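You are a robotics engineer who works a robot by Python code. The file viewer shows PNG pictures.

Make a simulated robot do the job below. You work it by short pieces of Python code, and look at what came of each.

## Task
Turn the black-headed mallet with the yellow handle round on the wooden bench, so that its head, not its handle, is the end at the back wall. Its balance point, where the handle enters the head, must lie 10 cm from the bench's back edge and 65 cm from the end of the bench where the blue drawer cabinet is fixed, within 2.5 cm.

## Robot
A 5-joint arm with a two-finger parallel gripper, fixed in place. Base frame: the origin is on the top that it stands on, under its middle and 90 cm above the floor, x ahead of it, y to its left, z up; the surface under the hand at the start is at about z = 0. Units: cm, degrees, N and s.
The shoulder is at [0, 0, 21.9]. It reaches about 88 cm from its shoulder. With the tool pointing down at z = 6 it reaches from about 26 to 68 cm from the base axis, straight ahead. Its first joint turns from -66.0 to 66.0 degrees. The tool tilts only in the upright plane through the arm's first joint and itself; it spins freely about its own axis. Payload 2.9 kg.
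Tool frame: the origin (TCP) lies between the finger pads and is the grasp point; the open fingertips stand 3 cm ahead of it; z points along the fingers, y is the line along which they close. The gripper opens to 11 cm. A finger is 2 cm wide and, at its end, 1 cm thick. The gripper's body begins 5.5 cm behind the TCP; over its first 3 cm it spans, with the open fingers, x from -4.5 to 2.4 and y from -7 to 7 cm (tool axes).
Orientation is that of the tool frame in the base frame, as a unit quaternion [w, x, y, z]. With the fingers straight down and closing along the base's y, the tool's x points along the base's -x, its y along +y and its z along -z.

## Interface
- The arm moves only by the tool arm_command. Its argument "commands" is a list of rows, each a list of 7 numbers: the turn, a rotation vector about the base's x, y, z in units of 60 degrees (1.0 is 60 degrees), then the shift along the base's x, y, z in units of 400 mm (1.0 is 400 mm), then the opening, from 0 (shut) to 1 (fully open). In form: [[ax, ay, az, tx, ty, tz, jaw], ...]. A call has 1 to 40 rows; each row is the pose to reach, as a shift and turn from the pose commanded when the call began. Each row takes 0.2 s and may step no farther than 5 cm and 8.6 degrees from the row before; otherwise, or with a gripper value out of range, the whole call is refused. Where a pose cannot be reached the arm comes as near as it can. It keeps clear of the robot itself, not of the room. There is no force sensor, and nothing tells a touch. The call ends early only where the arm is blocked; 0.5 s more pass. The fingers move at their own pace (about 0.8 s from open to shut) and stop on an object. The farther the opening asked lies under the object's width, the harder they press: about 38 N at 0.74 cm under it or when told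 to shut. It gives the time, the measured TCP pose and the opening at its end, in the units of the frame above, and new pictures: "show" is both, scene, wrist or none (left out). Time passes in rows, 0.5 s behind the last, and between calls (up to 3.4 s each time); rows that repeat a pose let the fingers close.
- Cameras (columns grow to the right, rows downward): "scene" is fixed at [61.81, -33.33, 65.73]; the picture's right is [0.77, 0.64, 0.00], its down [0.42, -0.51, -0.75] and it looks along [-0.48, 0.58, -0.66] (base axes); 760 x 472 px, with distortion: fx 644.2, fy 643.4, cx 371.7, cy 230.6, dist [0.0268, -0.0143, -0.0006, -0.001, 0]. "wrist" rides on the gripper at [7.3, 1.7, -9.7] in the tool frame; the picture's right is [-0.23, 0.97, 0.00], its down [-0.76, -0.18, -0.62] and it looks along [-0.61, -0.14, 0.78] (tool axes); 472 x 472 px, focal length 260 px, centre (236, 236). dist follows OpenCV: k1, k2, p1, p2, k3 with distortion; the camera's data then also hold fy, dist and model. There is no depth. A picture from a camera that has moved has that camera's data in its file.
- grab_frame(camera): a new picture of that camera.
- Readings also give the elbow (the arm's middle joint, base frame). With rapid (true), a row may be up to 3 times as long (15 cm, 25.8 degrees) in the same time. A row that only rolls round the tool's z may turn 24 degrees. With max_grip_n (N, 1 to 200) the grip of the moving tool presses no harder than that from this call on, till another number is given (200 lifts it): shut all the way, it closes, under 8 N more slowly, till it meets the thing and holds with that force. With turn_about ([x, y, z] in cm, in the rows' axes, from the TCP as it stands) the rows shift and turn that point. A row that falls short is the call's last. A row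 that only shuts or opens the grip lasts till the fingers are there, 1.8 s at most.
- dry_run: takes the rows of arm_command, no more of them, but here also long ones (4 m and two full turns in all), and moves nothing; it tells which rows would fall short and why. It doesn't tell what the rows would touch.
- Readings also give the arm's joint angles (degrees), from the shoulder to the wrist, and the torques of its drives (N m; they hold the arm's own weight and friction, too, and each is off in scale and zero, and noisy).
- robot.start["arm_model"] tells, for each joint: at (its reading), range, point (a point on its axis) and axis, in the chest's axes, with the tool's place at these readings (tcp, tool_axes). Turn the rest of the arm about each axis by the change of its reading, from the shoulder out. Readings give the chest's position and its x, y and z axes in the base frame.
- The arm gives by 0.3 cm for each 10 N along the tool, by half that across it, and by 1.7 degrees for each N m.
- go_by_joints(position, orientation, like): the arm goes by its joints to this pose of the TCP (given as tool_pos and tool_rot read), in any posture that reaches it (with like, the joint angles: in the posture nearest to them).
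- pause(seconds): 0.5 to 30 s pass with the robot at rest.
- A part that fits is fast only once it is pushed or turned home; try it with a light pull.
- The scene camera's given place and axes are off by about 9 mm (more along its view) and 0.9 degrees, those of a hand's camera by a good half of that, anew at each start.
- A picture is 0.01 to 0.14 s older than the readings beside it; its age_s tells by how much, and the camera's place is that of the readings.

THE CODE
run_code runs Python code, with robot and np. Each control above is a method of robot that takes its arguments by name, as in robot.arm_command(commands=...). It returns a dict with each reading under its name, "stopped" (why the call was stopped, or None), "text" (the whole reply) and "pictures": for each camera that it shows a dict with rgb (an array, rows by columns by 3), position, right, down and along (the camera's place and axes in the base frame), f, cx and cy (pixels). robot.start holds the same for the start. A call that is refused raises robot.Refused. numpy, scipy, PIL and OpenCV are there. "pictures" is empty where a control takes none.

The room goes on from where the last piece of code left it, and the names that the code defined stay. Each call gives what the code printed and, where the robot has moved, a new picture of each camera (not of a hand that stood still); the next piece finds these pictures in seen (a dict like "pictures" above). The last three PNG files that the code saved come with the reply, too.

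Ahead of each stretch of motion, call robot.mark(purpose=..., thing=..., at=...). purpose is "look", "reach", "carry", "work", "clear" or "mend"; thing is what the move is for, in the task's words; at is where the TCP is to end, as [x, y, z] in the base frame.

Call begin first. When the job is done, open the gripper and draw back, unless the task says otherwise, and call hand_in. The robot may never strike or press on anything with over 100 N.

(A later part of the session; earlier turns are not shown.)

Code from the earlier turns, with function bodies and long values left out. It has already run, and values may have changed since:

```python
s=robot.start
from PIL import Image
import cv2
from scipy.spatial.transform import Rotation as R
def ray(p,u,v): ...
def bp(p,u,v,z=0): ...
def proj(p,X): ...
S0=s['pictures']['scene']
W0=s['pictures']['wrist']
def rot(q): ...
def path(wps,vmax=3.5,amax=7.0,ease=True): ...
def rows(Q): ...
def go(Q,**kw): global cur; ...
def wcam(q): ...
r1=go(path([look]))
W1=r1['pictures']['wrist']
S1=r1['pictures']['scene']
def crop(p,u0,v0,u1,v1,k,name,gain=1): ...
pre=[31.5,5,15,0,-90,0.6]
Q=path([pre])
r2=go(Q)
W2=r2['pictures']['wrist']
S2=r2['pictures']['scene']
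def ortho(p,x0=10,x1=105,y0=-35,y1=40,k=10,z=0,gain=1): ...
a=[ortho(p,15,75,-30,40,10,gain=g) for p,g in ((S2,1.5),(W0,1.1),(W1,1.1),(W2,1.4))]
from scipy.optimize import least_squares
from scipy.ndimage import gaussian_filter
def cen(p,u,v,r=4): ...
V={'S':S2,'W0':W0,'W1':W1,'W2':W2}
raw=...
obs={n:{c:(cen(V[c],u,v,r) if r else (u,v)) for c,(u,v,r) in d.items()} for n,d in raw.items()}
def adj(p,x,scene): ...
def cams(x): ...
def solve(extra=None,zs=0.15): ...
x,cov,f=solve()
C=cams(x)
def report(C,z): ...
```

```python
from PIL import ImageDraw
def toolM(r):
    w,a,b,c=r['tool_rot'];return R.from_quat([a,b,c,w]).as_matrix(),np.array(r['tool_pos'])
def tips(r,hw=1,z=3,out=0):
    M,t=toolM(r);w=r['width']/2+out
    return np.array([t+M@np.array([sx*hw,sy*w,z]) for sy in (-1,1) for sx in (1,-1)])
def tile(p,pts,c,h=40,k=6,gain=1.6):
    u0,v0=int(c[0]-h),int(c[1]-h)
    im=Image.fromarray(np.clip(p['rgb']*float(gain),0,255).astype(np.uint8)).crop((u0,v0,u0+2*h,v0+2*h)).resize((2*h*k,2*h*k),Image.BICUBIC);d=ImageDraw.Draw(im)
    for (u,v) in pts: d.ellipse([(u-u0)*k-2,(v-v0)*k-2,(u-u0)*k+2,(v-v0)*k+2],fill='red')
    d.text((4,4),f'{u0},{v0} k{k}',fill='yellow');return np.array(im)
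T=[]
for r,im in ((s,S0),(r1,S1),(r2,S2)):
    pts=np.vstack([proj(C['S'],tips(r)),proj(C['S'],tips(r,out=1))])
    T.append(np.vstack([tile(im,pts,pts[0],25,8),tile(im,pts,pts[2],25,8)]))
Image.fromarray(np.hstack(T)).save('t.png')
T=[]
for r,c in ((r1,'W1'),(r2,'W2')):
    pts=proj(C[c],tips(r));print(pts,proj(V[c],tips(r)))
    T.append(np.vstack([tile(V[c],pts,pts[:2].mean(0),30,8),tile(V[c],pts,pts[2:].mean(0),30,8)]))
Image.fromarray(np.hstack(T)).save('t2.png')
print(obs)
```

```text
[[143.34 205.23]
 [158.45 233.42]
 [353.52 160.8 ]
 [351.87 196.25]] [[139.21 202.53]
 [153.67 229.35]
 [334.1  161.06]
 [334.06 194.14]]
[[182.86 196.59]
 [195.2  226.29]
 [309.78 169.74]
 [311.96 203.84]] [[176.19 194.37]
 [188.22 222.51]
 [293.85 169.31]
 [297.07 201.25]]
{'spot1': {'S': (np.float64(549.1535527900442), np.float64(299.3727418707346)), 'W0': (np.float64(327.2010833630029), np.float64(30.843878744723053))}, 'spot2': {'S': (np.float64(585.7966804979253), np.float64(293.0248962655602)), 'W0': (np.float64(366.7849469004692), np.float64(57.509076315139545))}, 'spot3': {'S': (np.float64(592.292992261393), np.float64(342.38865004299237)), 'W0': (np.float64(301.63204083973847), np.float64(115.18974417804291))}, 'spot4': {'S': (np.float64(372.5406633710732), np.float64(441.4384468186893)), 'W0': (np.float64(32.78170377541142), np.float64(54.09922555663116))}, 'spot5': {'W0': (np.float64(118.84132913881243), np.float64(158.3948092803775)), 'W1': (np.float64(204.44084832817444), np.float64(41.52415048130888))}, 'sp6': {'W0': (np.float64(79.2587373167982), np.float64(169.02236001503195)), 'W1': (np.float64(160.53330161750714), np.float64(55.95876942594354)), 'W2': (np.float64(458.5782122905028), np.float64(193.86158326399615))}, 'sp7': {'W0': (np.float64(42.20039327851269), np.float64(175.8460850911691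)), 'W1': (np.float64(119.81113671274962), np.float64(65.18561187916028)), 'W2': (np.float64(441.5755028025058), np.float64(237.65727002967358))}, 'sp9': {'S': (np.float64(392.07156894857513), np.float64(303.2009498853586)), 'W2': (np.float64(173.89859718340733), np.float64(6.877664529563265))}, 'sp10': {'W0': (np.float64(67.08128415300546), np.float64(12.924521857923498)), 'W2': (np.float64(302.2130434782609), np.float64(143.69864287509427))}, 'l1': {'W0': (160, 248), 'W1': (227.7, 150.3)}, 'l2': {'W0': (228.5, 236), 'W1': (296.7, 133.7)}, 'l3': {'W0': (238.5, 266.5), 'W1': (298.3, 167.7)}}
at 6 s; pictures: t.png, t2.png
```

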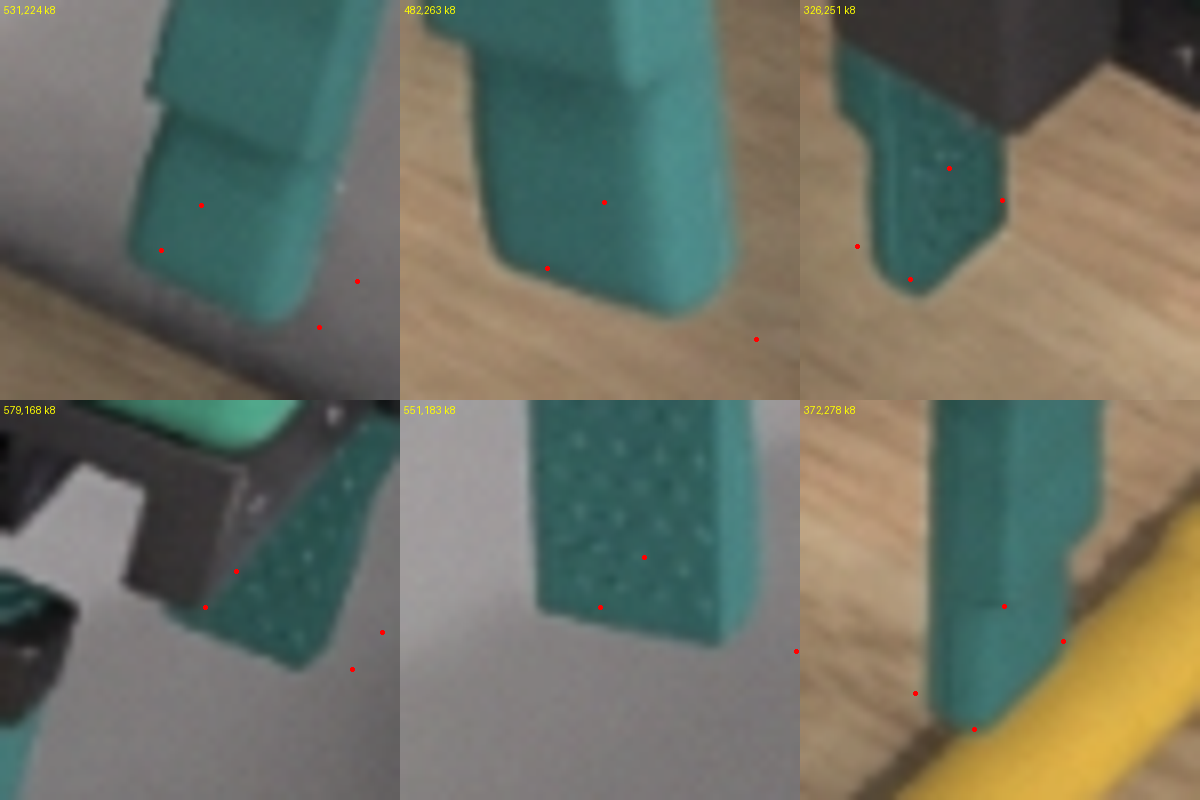

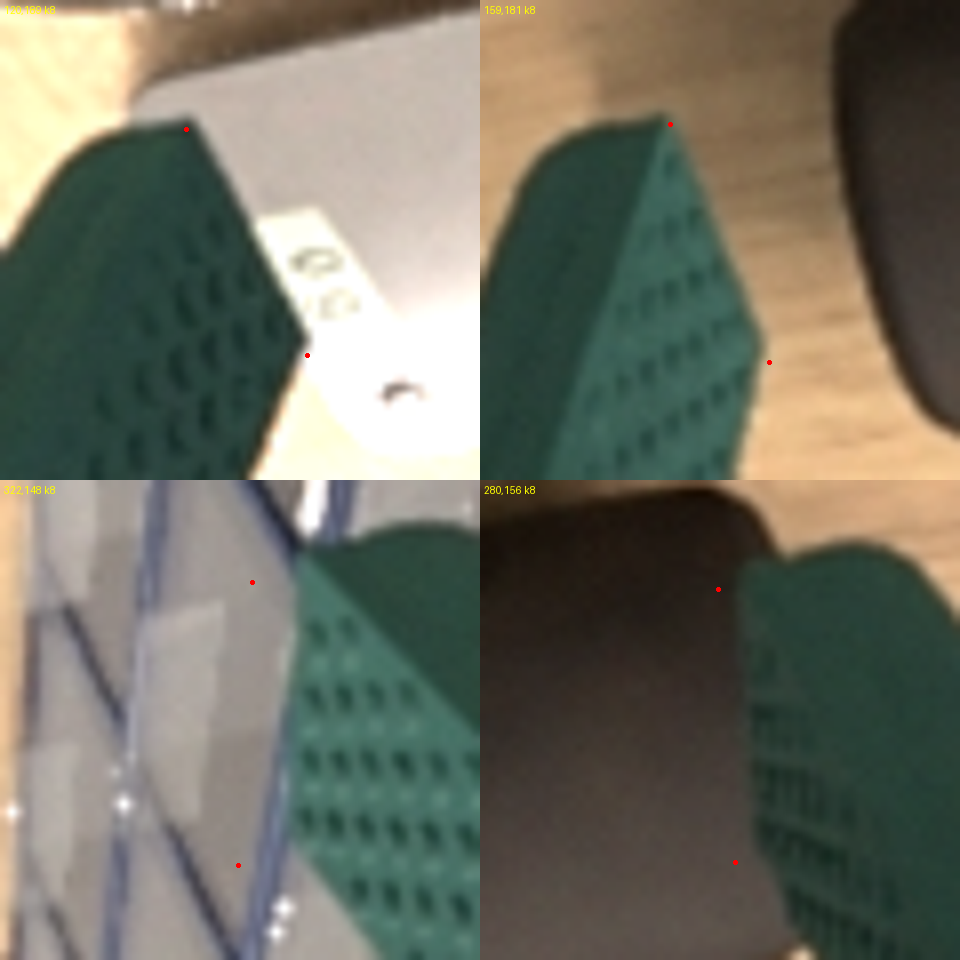

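```python
obs['sp9']['S']=cen(S0,395.2,307.6,2.0) if False else cen(S0,395.2,307.6,2);print(obs['sp9'])
tipobs=[('W1',r1,0,(144,203.9)),('W1',r1,1,(158.6,231.75)),('W1',r1,2,(359.1,157.1)),('W1',r1,3,(358,194.2)),
('W2',r2,0,(182.1,195.3)),('W2',r2,1,(194.6,224.1)),('W2',r2,2,(312.5,166.8)),('W2',r2,3,(314.4,200.4)),
('S',s,2,(600,194.5)),('S',s,3,(616.5,201.7)),('S',r1,2,(568.3,209)),('S',r1,3,(591,213.9)),('S',r2,0,(351.8,279.5)),('S',r2,1,(341.2,288.1))]
def solve(zs=0.15,verbose=True):
    names=list(obs)
    def res(x):
        C=cams(x);z=x[12];o=[x[:3]/0.4,x[3:6]/0.35,x[6:9]/np.array([.6,.6,.9]),x[9:12]/0.6,[z/zs],x[13:16]/np.array([.1,.2,.1])]
        for i,n in enumerate(names):
            X=np.r_[x[16+2*i:18+2*i],z]
            for c,uv in obs[n].items(): o.append((proj(C[c],X)[0]-uv)/0.5)
        for c,r,i,uv in tipobs: o.append((proj(C[c],tips(r,1+x[13],3+x[14],x[15])[i])[0]-uv)/1.2)
        return np.concatenate(o)
    x0=np.r_[np.zeros(16),np.concatenate([bp(V[list(obs[n])[0]],*list(obs[n].values())[0])[:2] for n in names])]
    f=least_squares(res,x0,loss='soft_l1',f_scale=2);cov=np.linalg.inv(f.jac.T@f.jac)
    print('wrist',f.x[:6],'scene',f.x[6:12],'z,finger',f.x[12:16],'rms',np.sqrt((f.fun[16:]**2).mean()));print('sd',np.sqrt(np.diag(cov))[:16])
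    return f.x,cov,f
x,cov,f=solve();C=cams(x);print(f.fun[16:].reshape(-1,2).T);report(C,x[12])
print('sd end',np.std([bp(cams(y)['W1'],700/3,751/3,y[12])[0] for y in np.random.multivariate_normal(x,cov,200)]))
a=[ortho(p,20,45,-10,35,20,z=2.8,gain=g) for p,g in ((adj(S0,x[6:12],1),1.6),(C['W2'],1.5))]
Image.fromarray(np.hstack(a)).save('o.png')
```

```text
{'S': (np.float64(395.0480844409695), np.float64(307.4223351576752)), 'W2': (np.float64(173.89859718340733), np.float64(6.877664529563265))}
wrist [-0.53 -0.06  1.07  0.42 -0.52  0.19] scene [ 0.74  0.27 -0.38 -0.08  0.52  0.86] z,finger [-0.02 -0.03 -0.02  0.07] rms 0.4898302817289915
sd [0.04 0.08 0.11 0.17 0.13 0.08 0.19 0.23 0.2  0.16 0.14 0.13 0.12 0.02
 0.12 0.04]
[[-0.15  0.12 -0.14  0.13 -0.18  0.1  -0.01 -0.12 -0.03  0.03 -0.46  0.01
   0.24 -0.42  0.53  0.1   0.32 -0.08  0.04  0.49  0.69 -0.73  0.94 -0.99
   0.84 -0.92 -0.7  -0.44 -1.28 -1.74  0.6   0.37  0.71  0.89  0.04  0.99
  -0.12  0.15 -0.1  -0.39]
 [ 0.12  0.05  0.16  0.05 -0.02  0.16 -0.22  0.18 -0.63  0.48 -0.52  0.26
  -0.22 -0.64  0.38  0.2  -0.08  0.12 -0.43  0.11  0.35 -0.44 -0.51  0.24
  -0.24  0.03  0.29  0.29  0.35 -1.16 -0.    0.47  0.01  0.28 -0.2  -0.25
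   0.17  0.05 -0.18  0.66]]
end [[99.39, -29.76], [99.36, -17.3], [99.47, -7.54], [99.42, 1.92], [99.24, 17.22]]
backS [[-35.61, 34.24], [-8.63, 34.63], [14.11, 34.4], [32.95, 34.29], [52.01, 34.24]]
backW [[43.02, 34.41], [55.24, 34.57]]
other end [-49.61   0.44  -0.02] [-49.28  20.61  -0.02] front [ 49.3  -29.92  -0.02] [ 78.17 -29.94  -0.02]
sd end 0.30006602980995156
at 6 s; pictures: o.png
```

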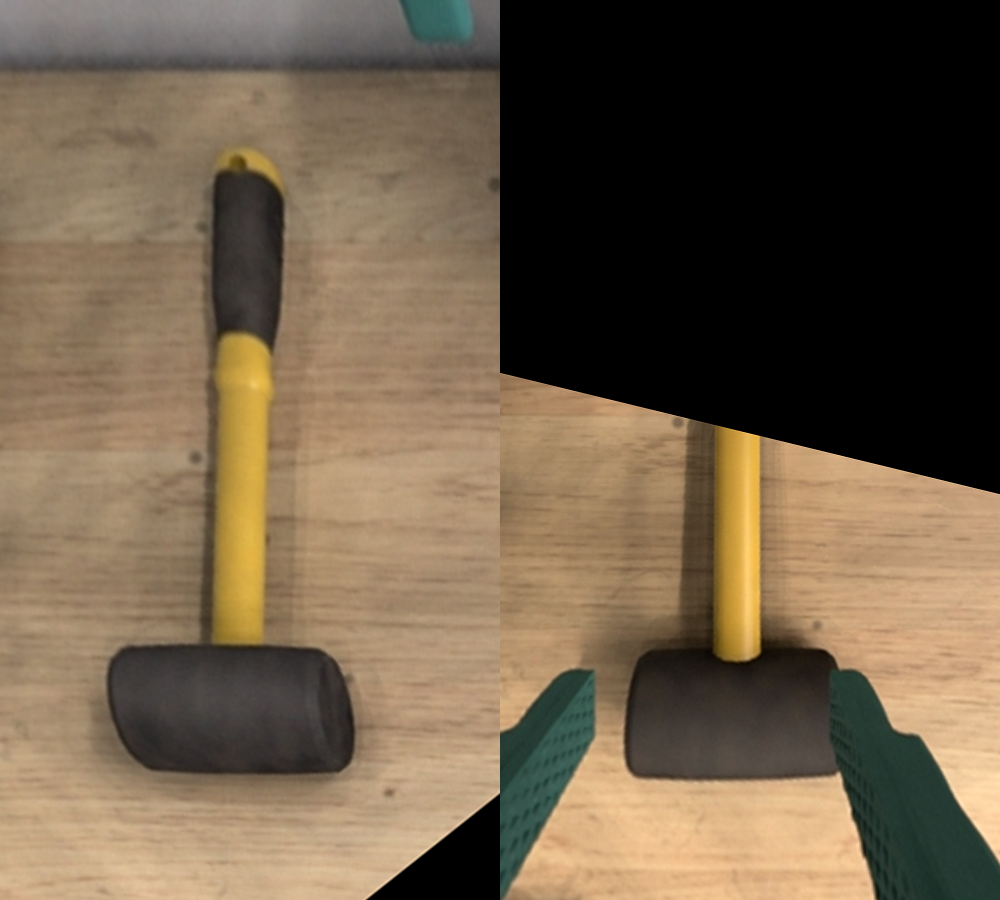

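```python
g=[31.93,3.95,3.75,0,-90,0.45]
Q=path([[31.93,3.95,9,0,-90,0.52],g],vmax=2.5)
Q=np.vstack([Q,np.r_[g[:5],0]]);print(Q)
robot.mark(purpose='reach',thing='black-headed mallet with the yellow handle',at=g[:3])
r3=go(Q)
W3=r3['pictures']['wrist'];S3=r3['pictures']['scene']
Image.fromarray(W3['rgb']).resize((944,944),Image.LANCZOS).save('w3.png')
crop(S3,250,220,500,440,4,'s3.png',1.4)
```

```text
[[ 31.55   4.87  14.51   0.   -90.     0.59]
 [ 31.71   4.49  13.03   0.   -90.     0.57]
 [ 31.89   4.06  10.67   0.   -90.     0.54]
 [ 31.93   3.95   8.17   0.   -90.     0.51]
 [ 31.93   3.95   5.78   0.   -90.     0.48]
 [ 31.93   3.95   4.26   0.   -90.     0.46]
 [ 31.93   3.95   3.75   0.   -90.     0.45]
 [ 31.93   3.95   3.75   0.   -90.     0.  ]]
clock: 8.0
tool_pos: [31.89, 4.06, 3.75]
tool_rot: [-0.001, 0.707, 0.707, -0.002]
width: 2.25
joint angles: [-7.1, 19.9, 0.0, 133.4, 0.0, 26.9, 97.1]
joint torques: [-0.25, -8.81, 1.04, -3.63, -0.1, -0.19, -0.06]
elbow: [14.2, 1.68, 52.77]
joints allow a turn about the tool's z of: [70.0, -270.0]
chest position: [0.01, 0.01, 21.98]
chest axes: [[1.0, 0.0, 0.0], [0.0, 1.0, 0.0], [0.0, 0.0, 1.0]] 
stopped None
at 8 s; pictures: scene, wrist, w3.png, s3.png
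```

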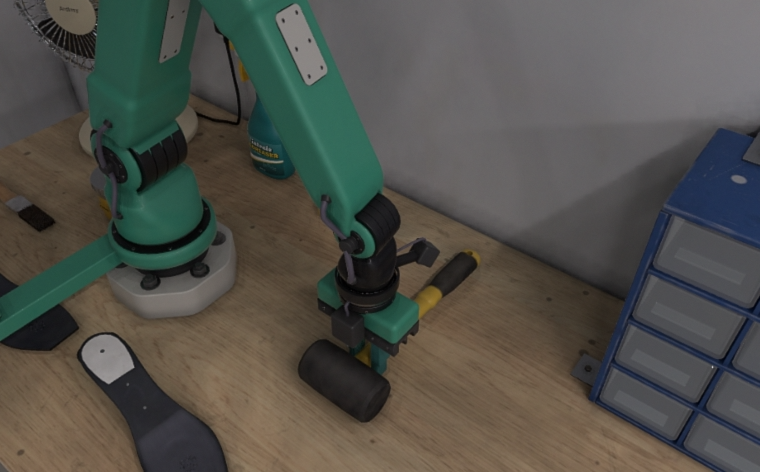

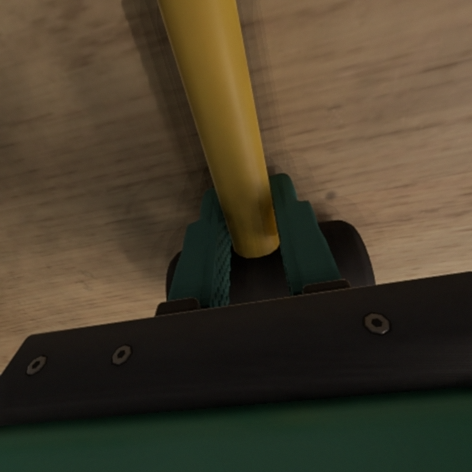

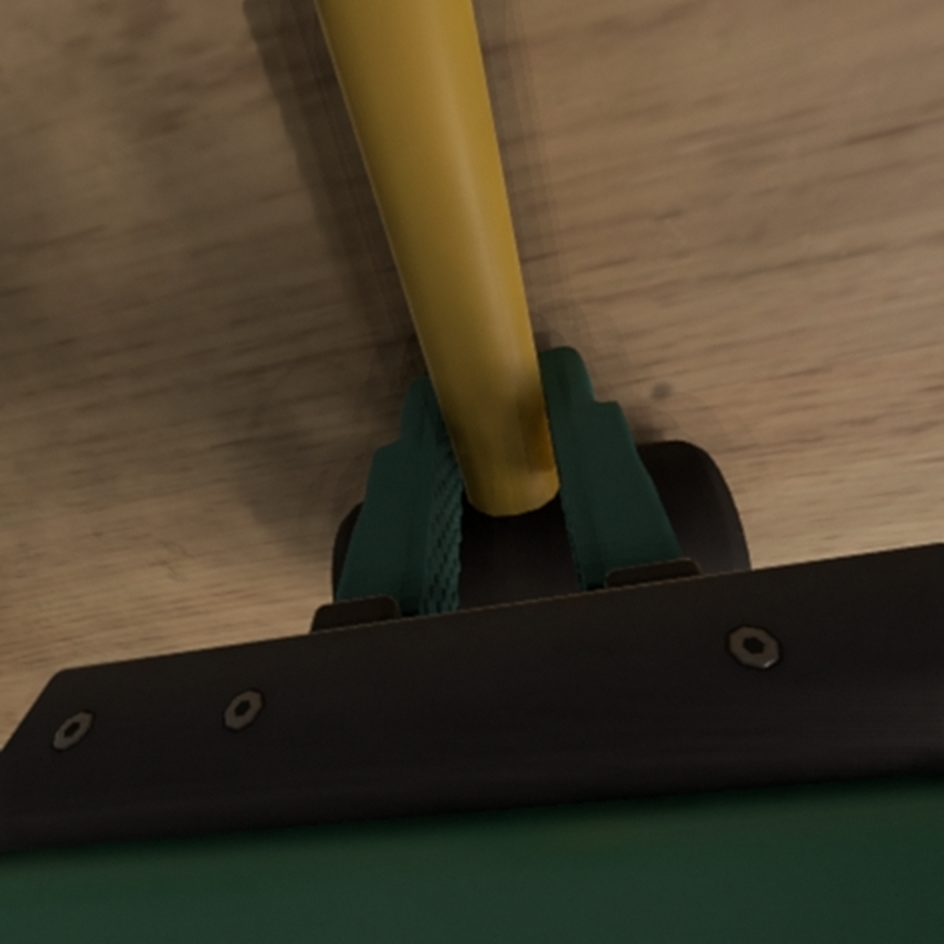

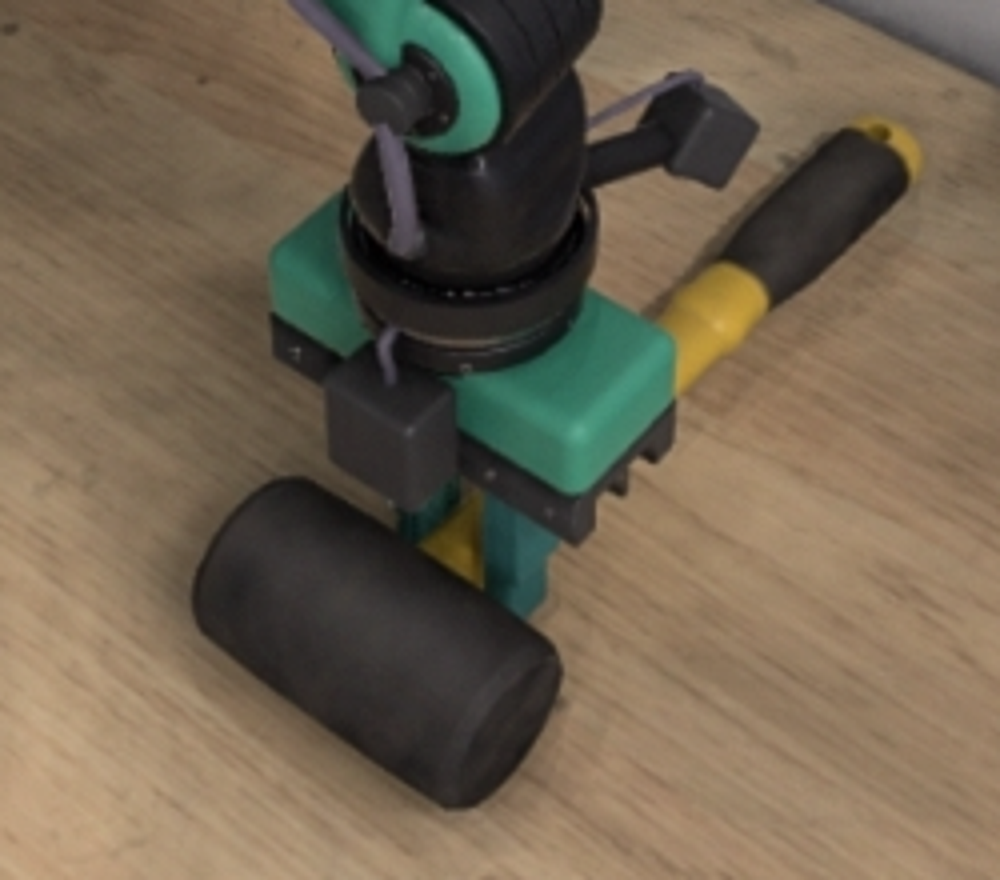

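```python
hov=[34.45,22.65,7,0,90,0]
Q=path([[32.3,4.2,8,0,-88,0],[36,7.5,11,0,-52,0],[39,14,11.5,0,0,0],[37.5,20,10.5,0,50,0],hov],vmax=2.5,amax=7.3)
for q in Q:
    a=np.radians(q[4]+180);e=q[:2]+23.5*np.array([np.cos(a),np.sin(a)]);print(q[:5],e,round(np.hypot(*e),1))
d=robot.dry_run(commands=rows(Q))['text'];print(len(Q),d)
if 'every row is in reach' in d:
    robot.mark(purpose='carry',thing='black-headed mallet with the yellow handle',at=hov[:3])
    r4=go(Q)
    W4=r4['pictures']['wrist'];S4=r4['pictures']['scene']
    Image.fromarray(W4['rgb']).resize((944,944),Image.LANCZOS).save('w4.png')
    crop(S4,300,150,620,440,4,'s4.png',1.4)
```

```text
[ 31.95   3.96   4.28   0.   -89.97] [31.93 27.46] 42.1
[ 32.03   4.01   5.87   0.   -89.57] [31.86 27.51] 42.1
[ 32.25   4.17   7.79   0.   -88.29] [31.55 27.65] 42.0
[ 32.63   4.44   8.73   0.   -85.62] [30.83 27.87] 41.6
[ 33.25   4.91   9.49   0.   -80.28] [29.29 28.07] 40.6
[ 34.03   5.53  10.1    0.   -73.16] [27.22 28.02] 39.1
[ 34.83   6.24  10.56   0.   -65.2 ] [24.97 27.57] 37.2
[ 35.56   6.97  10.87   0.   -57.33] [22.88 26.75] 35.2
[ 36.12   7.67  11.03   0.   -50.44] [21.15 25.78] 33.3
[ 36.62   8.39  11.14   0.   -43.98] [19.71 24.71] 31.6
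[ 37.13   9.16  11.23   0.   -37.52] [18.5  23.48] 29.9
[ 37.63   9.98  11.31   0.   -31.07] [17.5  22.11] 28.2
[ 38.08  10.82  11.38   0.   -24.61] [16.72 20.6 ] 26.5
[ 38.47  11.67  11.43   0.   -18.15] [16.14 18.99] 24.9
[ 38.77  12.51  11.47   0.   -11.7 ] [15.75 17.28] 23.4
[38.95 13.35 11.49  0.   -5.24] [15.55 15.49] 21.9
[39.   14.15 11.5   0.    1.22] [15.5  13.65] 20.7
[38.95 14.97 11.47  0.    7.67] [15.66 11.83] 19.6
[38.83 15.82 11.4   0.   14.13] [16.04 10.08] 18.9
[38.66 16.67 11.3   0.   20.59] [16.67  8.4 ] 18.7
[38.45 17.5  11.16  0.   27.05] [17.52  6.81] 18.8
[38.21 18.29 11.    0.   33.5 ] [18.61  5.32] 19.4
[37.94 19.03 10.82  0.   39.96] [19.93  3.93] 20.3
[37.66 19.68 10.62  0.   46.42] [21.46  2.66] 21.6
[37.37 20.24 10.39  0.   52.87] [23.18  1.5 ] 23.2
[37.   20.76 10.03  0.   59.33] [25.01  0.55] 25.0
[36.56 21.24  9.55  0.   65.79] [26.92 -0.19] 26.9
[36.06 21.68  8.96  0.   72.24] [28.89 -0.7 ] 28.9
[35.51 22.08  8.29  0.   78.7 ] [30.9  -0.96] 30.9
[34.94 22.41  7.6   0.   84.83] [32.83 -0.99] 32.8
[34.57 22.59  7.15  0.   88.71] [34.04 -0.9 ] 34.1
[34.45 22.65  7.    0.   90.  ] [34.45 -0.85] 34.5
32 would fall short: row 32 (row 32: joint 5 at its end (1 is at the shoulder); short by 0.3 cm and 131.0 degrees; another posture of the arm reaches the last pose)
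at 8 s; pictures: scene, wrist
```

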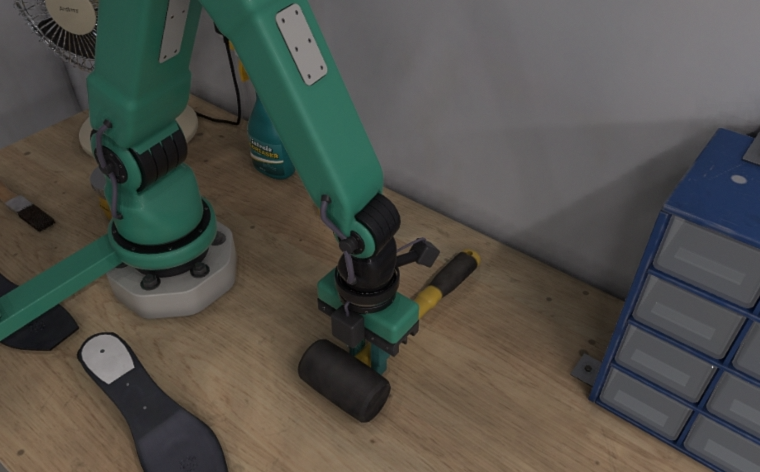

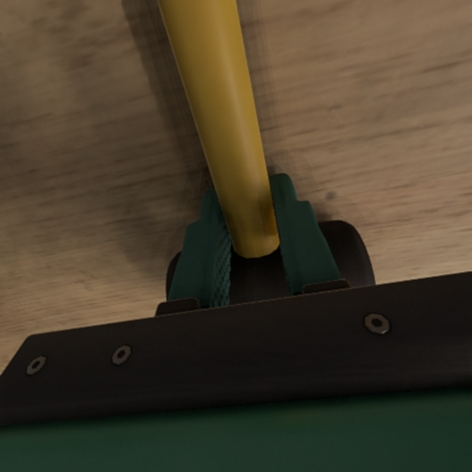

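```python
print(np.array(rows(Q))[-2:])
hov=[34.45,22.65,7,0,89.7,0]
Q=path([[32.3,4.2,8,0,-88,0],[36,7.5,11,0,-52,0],[39,14,11.5,0,0,0],[37.5,20,10.5,0,50,0],hov],vmax=2.5,amax=7.3)
d=robot.dry_run(commands=rows(Q))['text'];print(len(Q),d)
if 'every row is in reach' in d:
    robot.mark(purpose='carry',thing='black-headed mallet with the yellow handle',at=hov[:3])
    r4=go(Q)
    W4=r4['pictures']['wrist'];S4=r4['pictures']['scene']
    Image.fromarray(W4['rgb']).resize((944,944),Image.LANCZOS).save('w4.png')
    crop(S4,300,150,620,440,4,'s4.png',1.4)
```

```text
[[ 0.    0.    2.98  0.07  0.47  0.09  0.  ]
 [-0.   -0.   -3.    0.06  0.47  0.08  0.  ]]
32 every row is in reach
clock: 14.8
tool_pos: [34.51, 22.53, 6.9]
tool_rot: [0.0, -0.705, 0.709, -0.001]
width: 0.0
joint angles: [-33.3, 25.5, 0.0, 114.9, 0.0, 39.6, -56.3]
joint torques: [-0.88, -10.4, 1.06, -3.4, -0.07, 0.02, -0.18]
elbow: [14.44, 9.4, 51.39]
joints allow a turn about the tool's z of: [220.0, -110.0]
chest position: [0.01, 0.01, 21.98]
chest axes: [[1.0, 0.0, 0.0], [0.0, 1.0, 0.0], [0.0, 0.0, 1.0]] 
stopped None
at 15 s; pictures: scene, wrist, w4.png, s4.png
```

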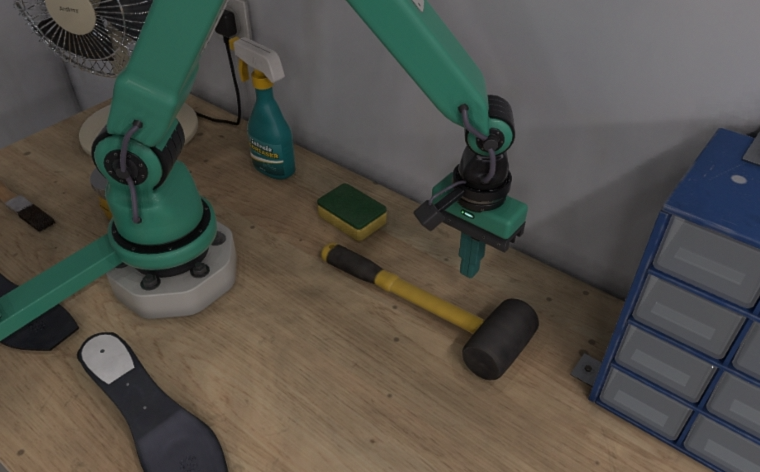

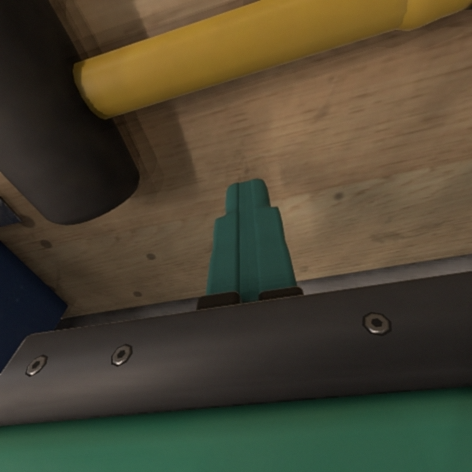

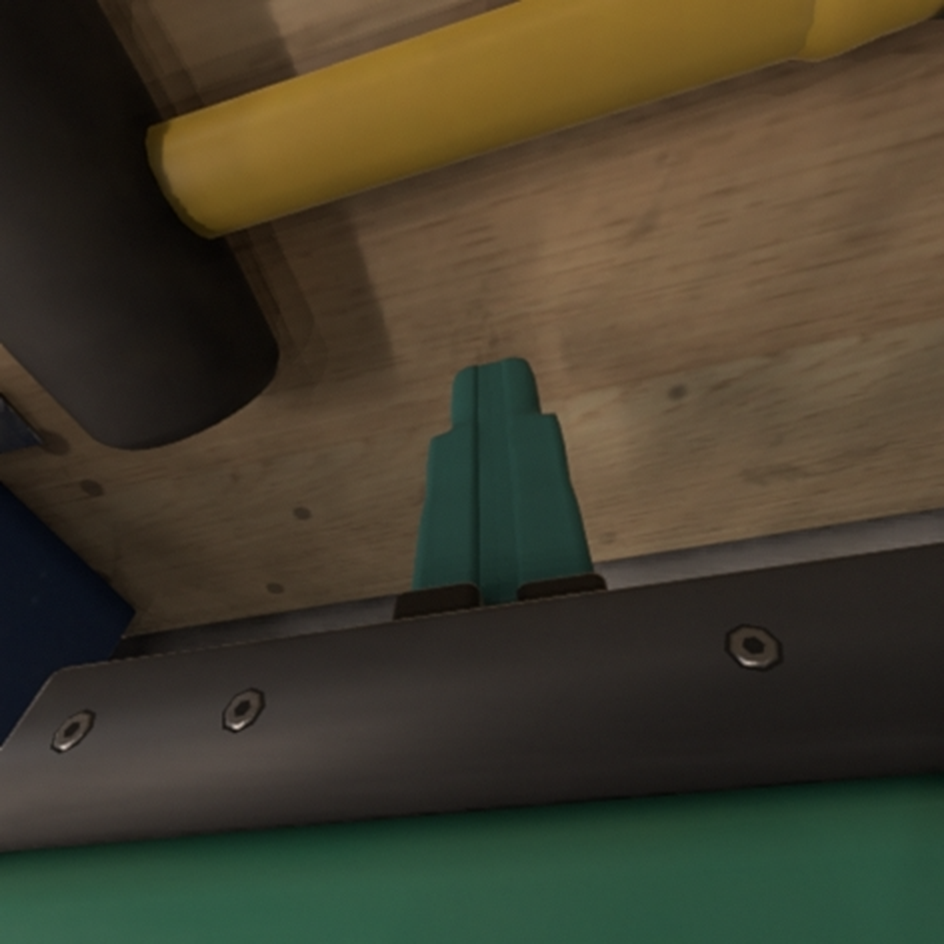

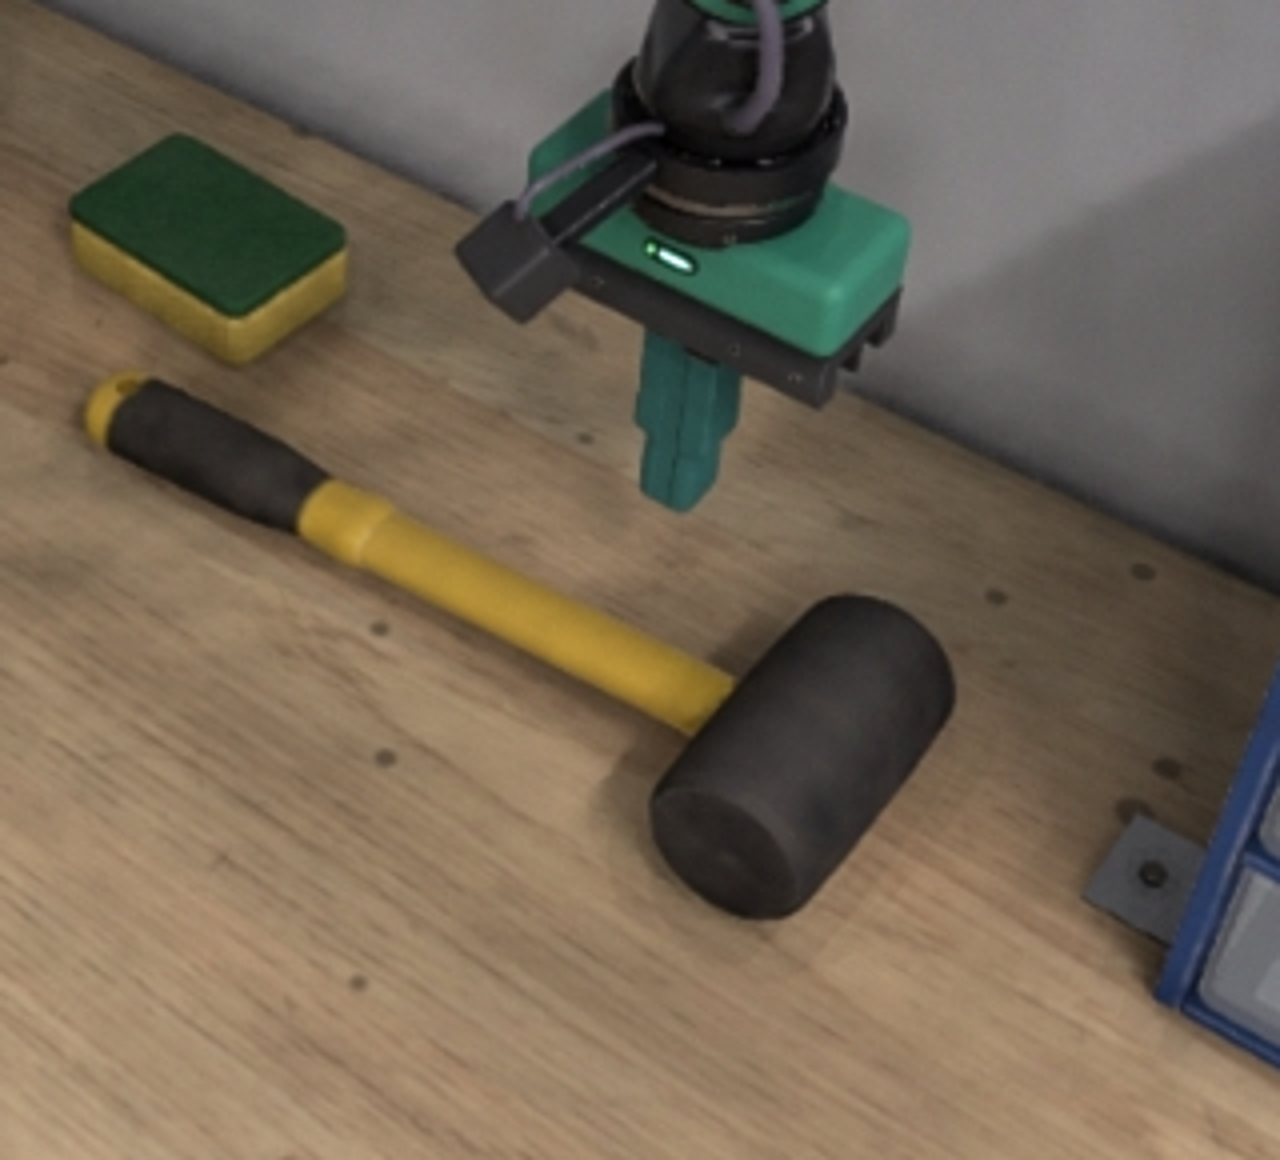

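```python
S5=robot.grab_frame(camera='scene')['pictures']['scene'];W5=robot.grab_frame(camera='wrist')['pictures']['wrist']
print('diff',np.abs(gaussian_filter(S5['rgb'].astype(float).mean(2)-S4['rgb'].astype(float).mean(2),1.5)).max())
cS=lambda p:adj(p,x[6:12],1)
cW=lambda p:adj(p,x[:6],0)
a=[ortho(p,12,52,5,37,20,z=2.8,gain=g_) for p,g_ in ((cS(S5),1.6),(cW(W5),1.6))]
Image.fromarray(np.vstack(a)).save('o.png')
D=np.abs(S5['rgb'].astype(float)/S5['rgb'].mean()-S0['rgb'].astype(float)/S0['rgb'].mean()).mean(2)
Image.fromarray(np.clip(D*500,0,255).astype(np.uint8)).save('d.png')
print([bp(cW(W5),u/2,v/2,x[12]) for u,v in ((130,636),(380,599),(620,563),(930,512))])
```

```text
diff 1.0022516274768754
[array([56.37, 34.05, -0.02]), array([42.66, 34.27, -0.02]), array([31.24, 34.42, -0.02]), array([18.62, 34.31, -0.02])]
at 15 s; pictures: o.png, d.png
```

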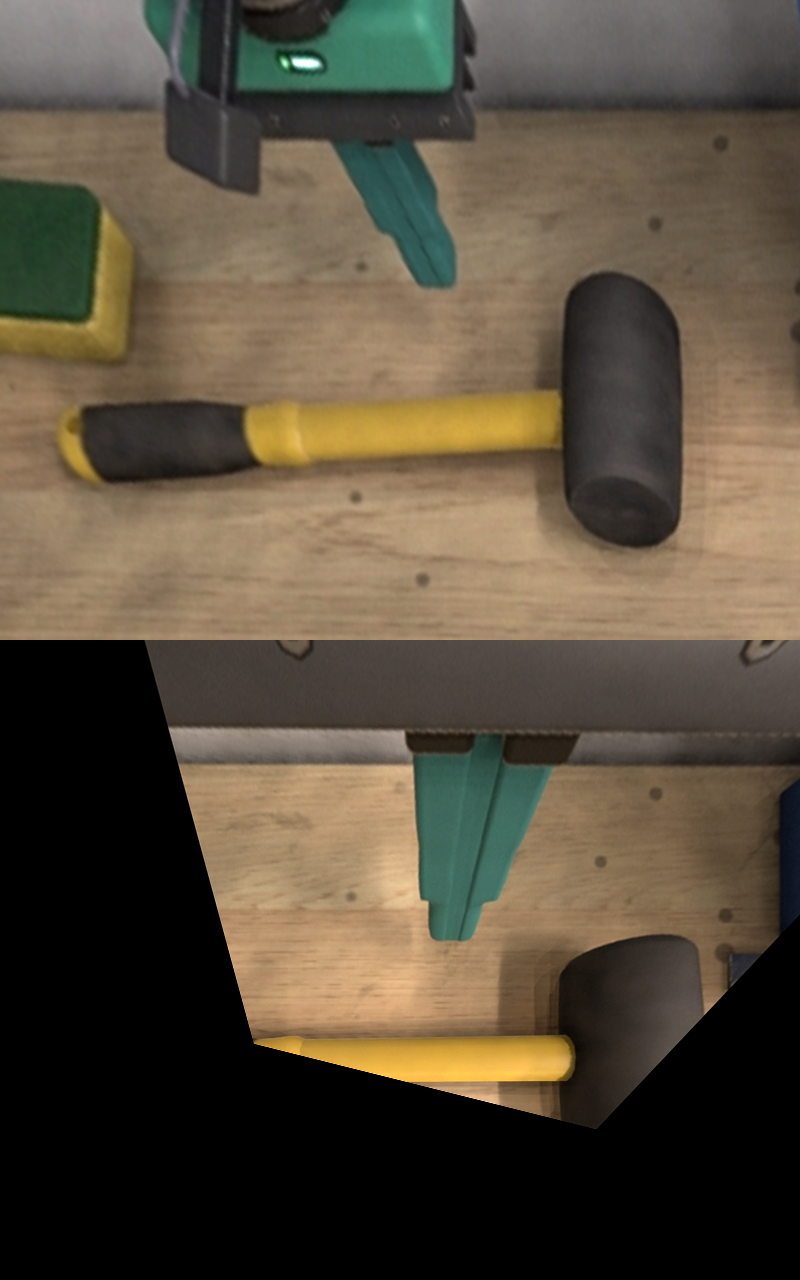

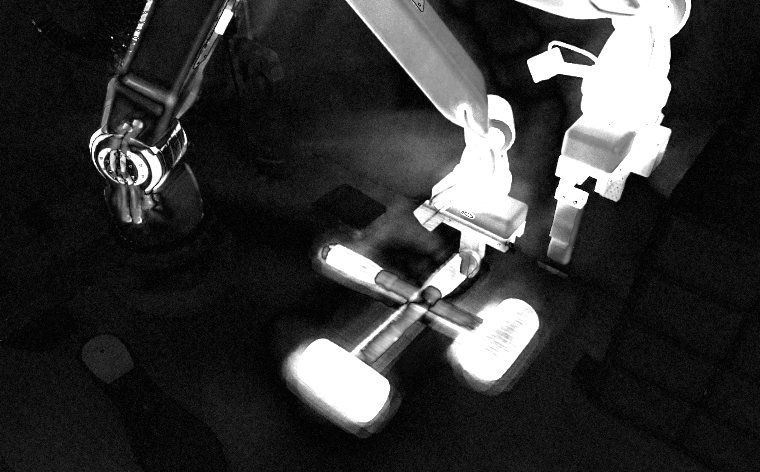

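```python
g2=[38.9,16.1,3.45,0,0.8,0.45]
Q=path([[35.2,21.3,9.8,0,68,0.2],[38.2,16.7,10.5,0,12,0.45],[38.85,16.1,8,0,0.8,0.45],g2],vmax=2.0,amax=7.5)
Q=np.vstack([Q,np.r_[g2[:5],0]]);print(Q)
d=robot.dry_run(commands=rows(Q))['text'];print(len(Q),d)
if 'every row is in reach' in d:
    robot.mark(purpose='mend',thing='black-headed mallet with the yellow handle',at=g2[:3])
    r6=go(Q)
    W6=r6['pictures']['wrist'];S6=r6['pictures']['scene']
    Image.fromarray(W6['rgb']).resize((944,944),Image.LANCZOS).save('w6.png')
    crop(S6,300,150,620,440,4,'s6.png',1.4)
```

```text
[[34.49 22.57  7.22  0.   88.33  0.01]
 [34.62 22.33  7.91  0.   84.23  0.06]
 [34.83 21.94  8.93  0.   77.74  0.12]
 [35.08 21.5   9.66  0.   70.9   0.18]
 [35.37 21.01  9.9   0.   64.06  0.23]
 [35.68 20.47 10.05  0.   57.23  0.27]
 [36.03 19.88 10.18  0.   50.39  0.31]
 [36.39 19.27 10.28  0.   43.55  0.35]
 [36.78 18.65 10.37  0.   36.72  0.39]
 [37.17 18.05 10.43  0.   29.88  0.41]
 [37.57 17.49 10.47  0.   23.05  0.44]
 [37.96 16.98 10.5   0.   16.21  0.45]
 [38.37 16.52 10.27  0.    8.9   0.45]
 [38.81 16.12  8.46  0.    1.3   0.45]
 [38.88 16.1   6.73  0.    0.8   0.45]
 [38.89 16.1   5.    0.    0.8   0.45]
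 [38.9  16.1   3.85  0.    0.8   0.45]
 [38.9  16.1   3.45  0.    0.8   0.45]
 [38.9  16.1   3.45  0.    0.8   0.  ]]
19 every row is in reach
clock: 19.4
tool_pos: [38.76, 16.16, 3.34]
tool_rot: [0.0, -0.008, 1.0, 0.0]
width: 2.25
joint angles: [-22.4, 30.9, 0.0, 113.8, 0.0, 35.3, 21.6]
joint torques: [-0.4, -11.01, 0.89, -2.71, -0.08, 0.17, -0.09]
elbow: [18.06, 7.41, 49.63]
joints allow a turn about the tool's z of: [150.0, -190.0]
chest position: [0.01, 0.01, 21.98]
chest axes: [[1.0, 0.0, 0.0], [0.0, 1.0, 0.0], [0.0, 0.0, 1.0]] 
stopped None
at 19 s; pictures: scene, wrist, w6.png, s6.png
```

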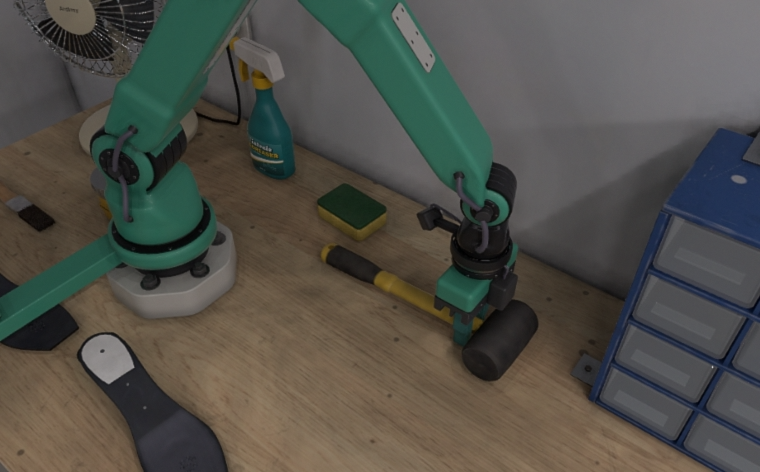

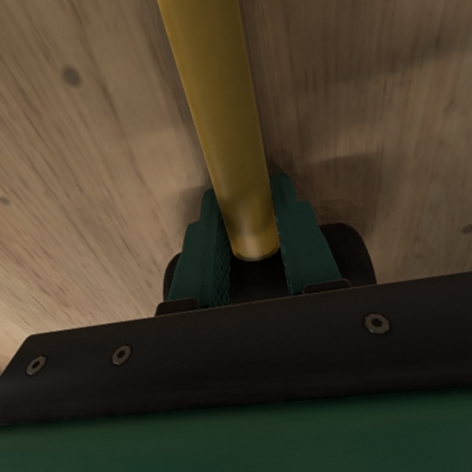

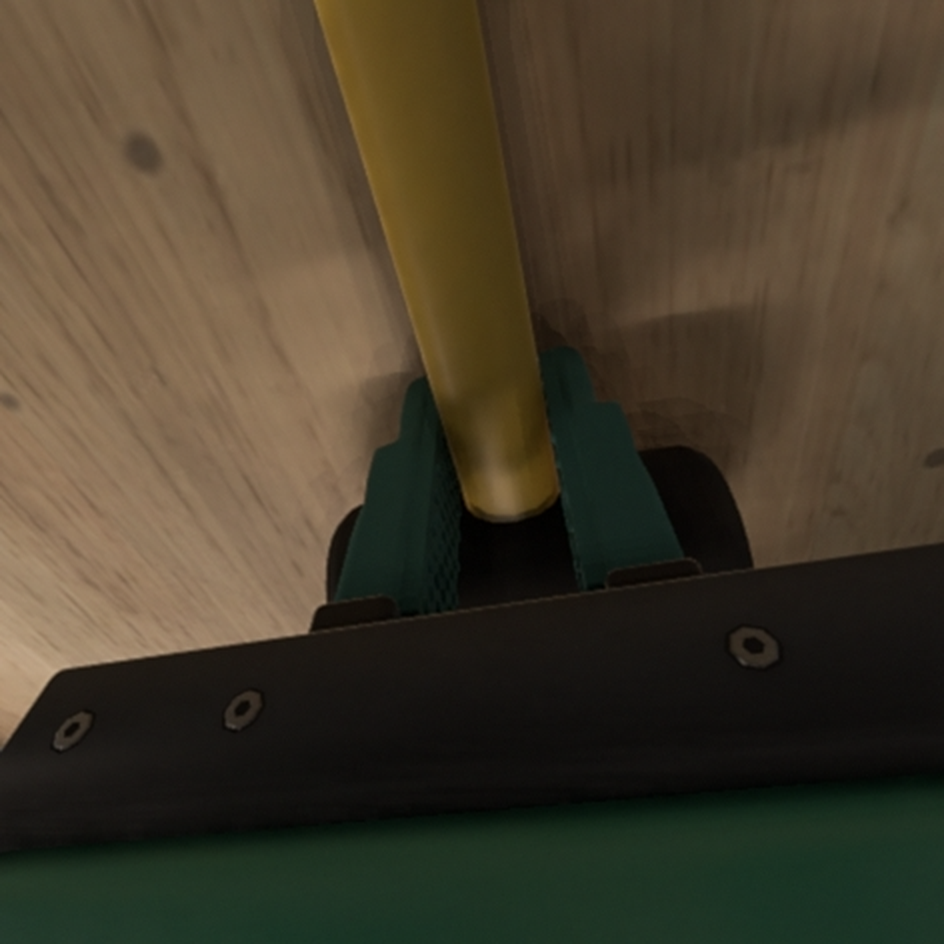

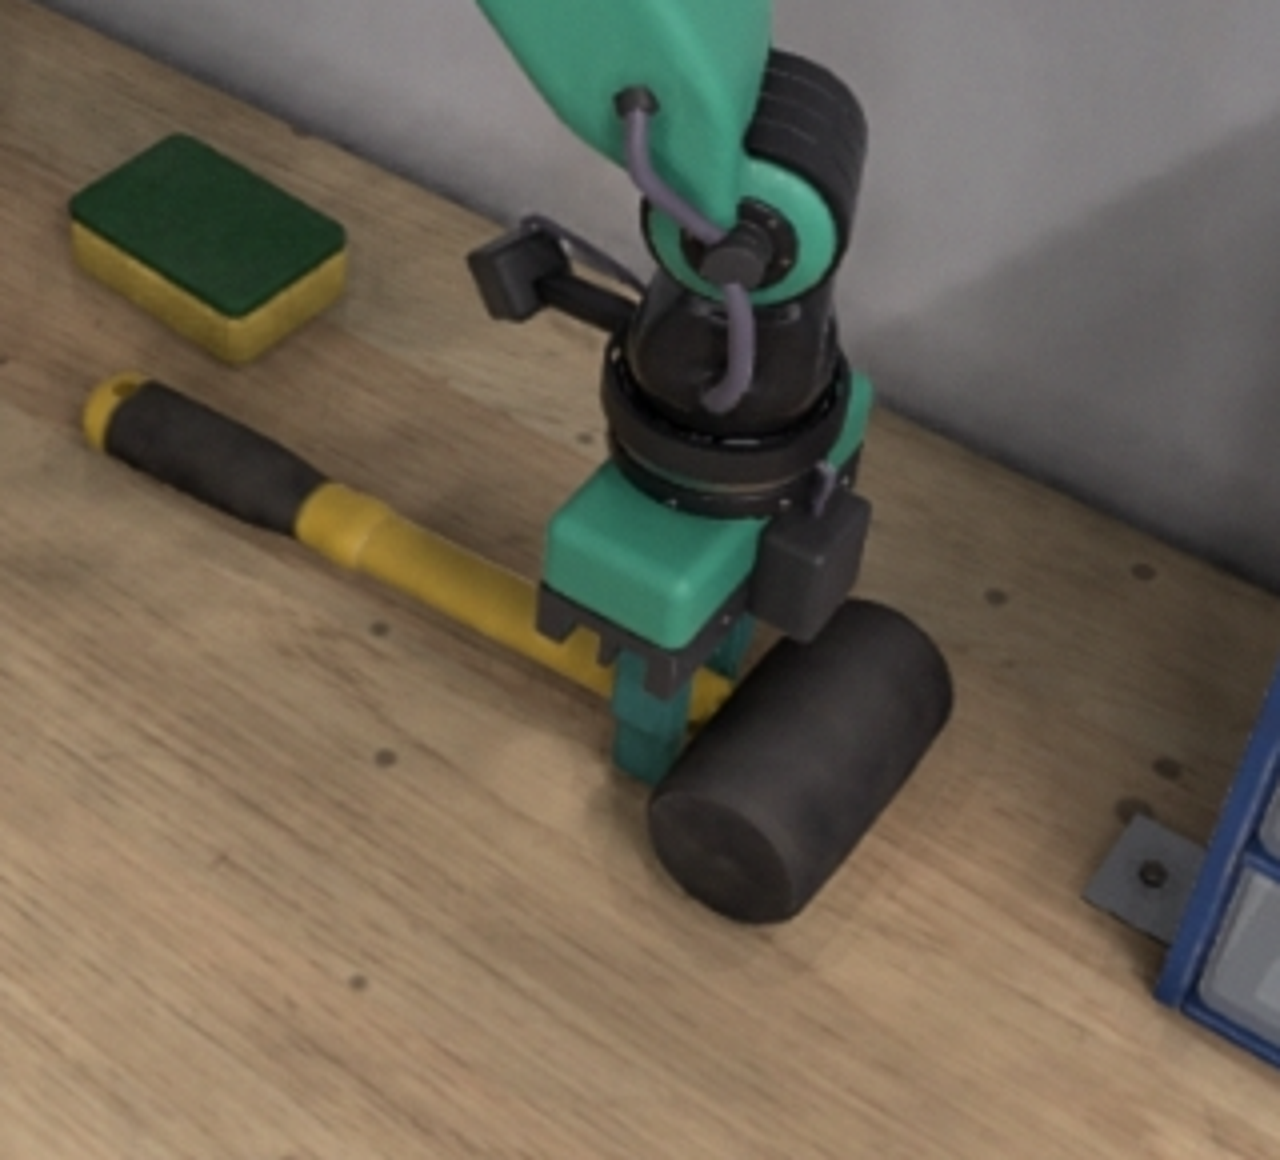

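```python
pl=[34.4,22.8,3.5,0,90,0]
Q=path([[38.85,16.15,4.5,0,2.5,0],[37.4,19.4,4.7,0,47,0],[34.5,22.7,4.5,0,88.5,0],pl],vmax=1.2,amax=7.0)
for q in Q:
    a=np.radians(q[4]+180);e=q[:2]+23.7*np.array([np.cos(a),np.sin(a)]);print(q[:5],e,round(np.hypot(*e),1))
d=robot.dry_run(commands=rows(Q))['text'];print(len(Q),d)
if 'every row is in reach' in d:
    robot.mark(purpose='carry',thing='black-headed mallet with the yellow handle',at=pl[:3])
    r7=go(Q)
    W7=r7['pictures']['wrist'];S7=r7['pictures']['scene']
    crop(S7,300,150,620,440,4,'s7.png',1.4)
    a=[ortho(p,20,48,-5,37,20,z=2.8,gain=g_) for p,g_ in ((cS(S7),1.6),(cW(W7),1.6))]
    Image.fromarray(np.hstack(a)).save('o.png')
```

```text
[38.89 16.1   3.72  0.    1.06] [15.2  15.67] 21.8
[38.86 16.14  4.44  0.    2.11] [15.18 15.26] 21.5
[38.78 16.27  4.55  0.    5.01] [15.17 14.2 ] 20.8
[38.64 16.58  4.6   0.    9.86] [15.29 12.53] 19.8
[38.46 17.03  4.64  0.   16.09] [15.69 10.46] 18.9
[38.25 17.57  4.67  0.   23.22] [16.47  8.22] 18.4
[38.01 18.15  4.69  0.   30.8 ] [17.65  6.01] 18.6
[37.75 18.73  4.7   0.   38.33] [19.16  4.03] 19.6
[37.47 19.27  4.7   0.   45.34] [20.81  2.42] 21.0
[37.14 19.79  4.7   0.   52.01] [22.55  1.11] 22.6
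[36.68 20.38  4.69  0.   59.42] [24.62 -0.03] 24.6
[36.14 20.99  4.68  0.   67.08] [26.91 -0.83] 26.9
[35.59 21.59  4.65  0.   74.43] [29.22 -1.24] 29.3
[35.08 22.11  4.61  0.   80.89] [31.33 -1.29] 31.4
[34.69 22.51  4.56  0.   85.89] [32.99 -1.13] 33.0
[34.48 22.72  4.46  0.   88.78] [33.98 -0.98] 34.0
[34.41 22.79  3.76  0.   89.77] [34.32 -0.91] 34.3
[34.4 22.8  3.5  0.  90. ] [34.4 -0.9] 34.4
18 every row is in reach
clock: 23.4
tool_pos: [34.25, 22.9, 3.61]
tool_rot: [0.002, 0.708, -0.707, -0.001]
width: 2.25
joint angles: [-33.7, 30.0, 0.0, 115.3, 0.0, 34.8, -56.5]
joint torques: [-0.84, -12.23, 0.72, -3.74, -0.13, -0.01, -0.18]
elbow: [16.11, 10.76, 49.91]
joints allow a turn about the tool's z of: [220.0, -110.0]
chest position: [0.01, 0.01, 21.98]
chest axes: [[1.0, 0.0, 0.0], [0.0, 1.0, 0.0], [0.0, 0.0, 1.0]] 
stopped None
at 23 s; pictures: scene, wrist, s7.png, o.png
```

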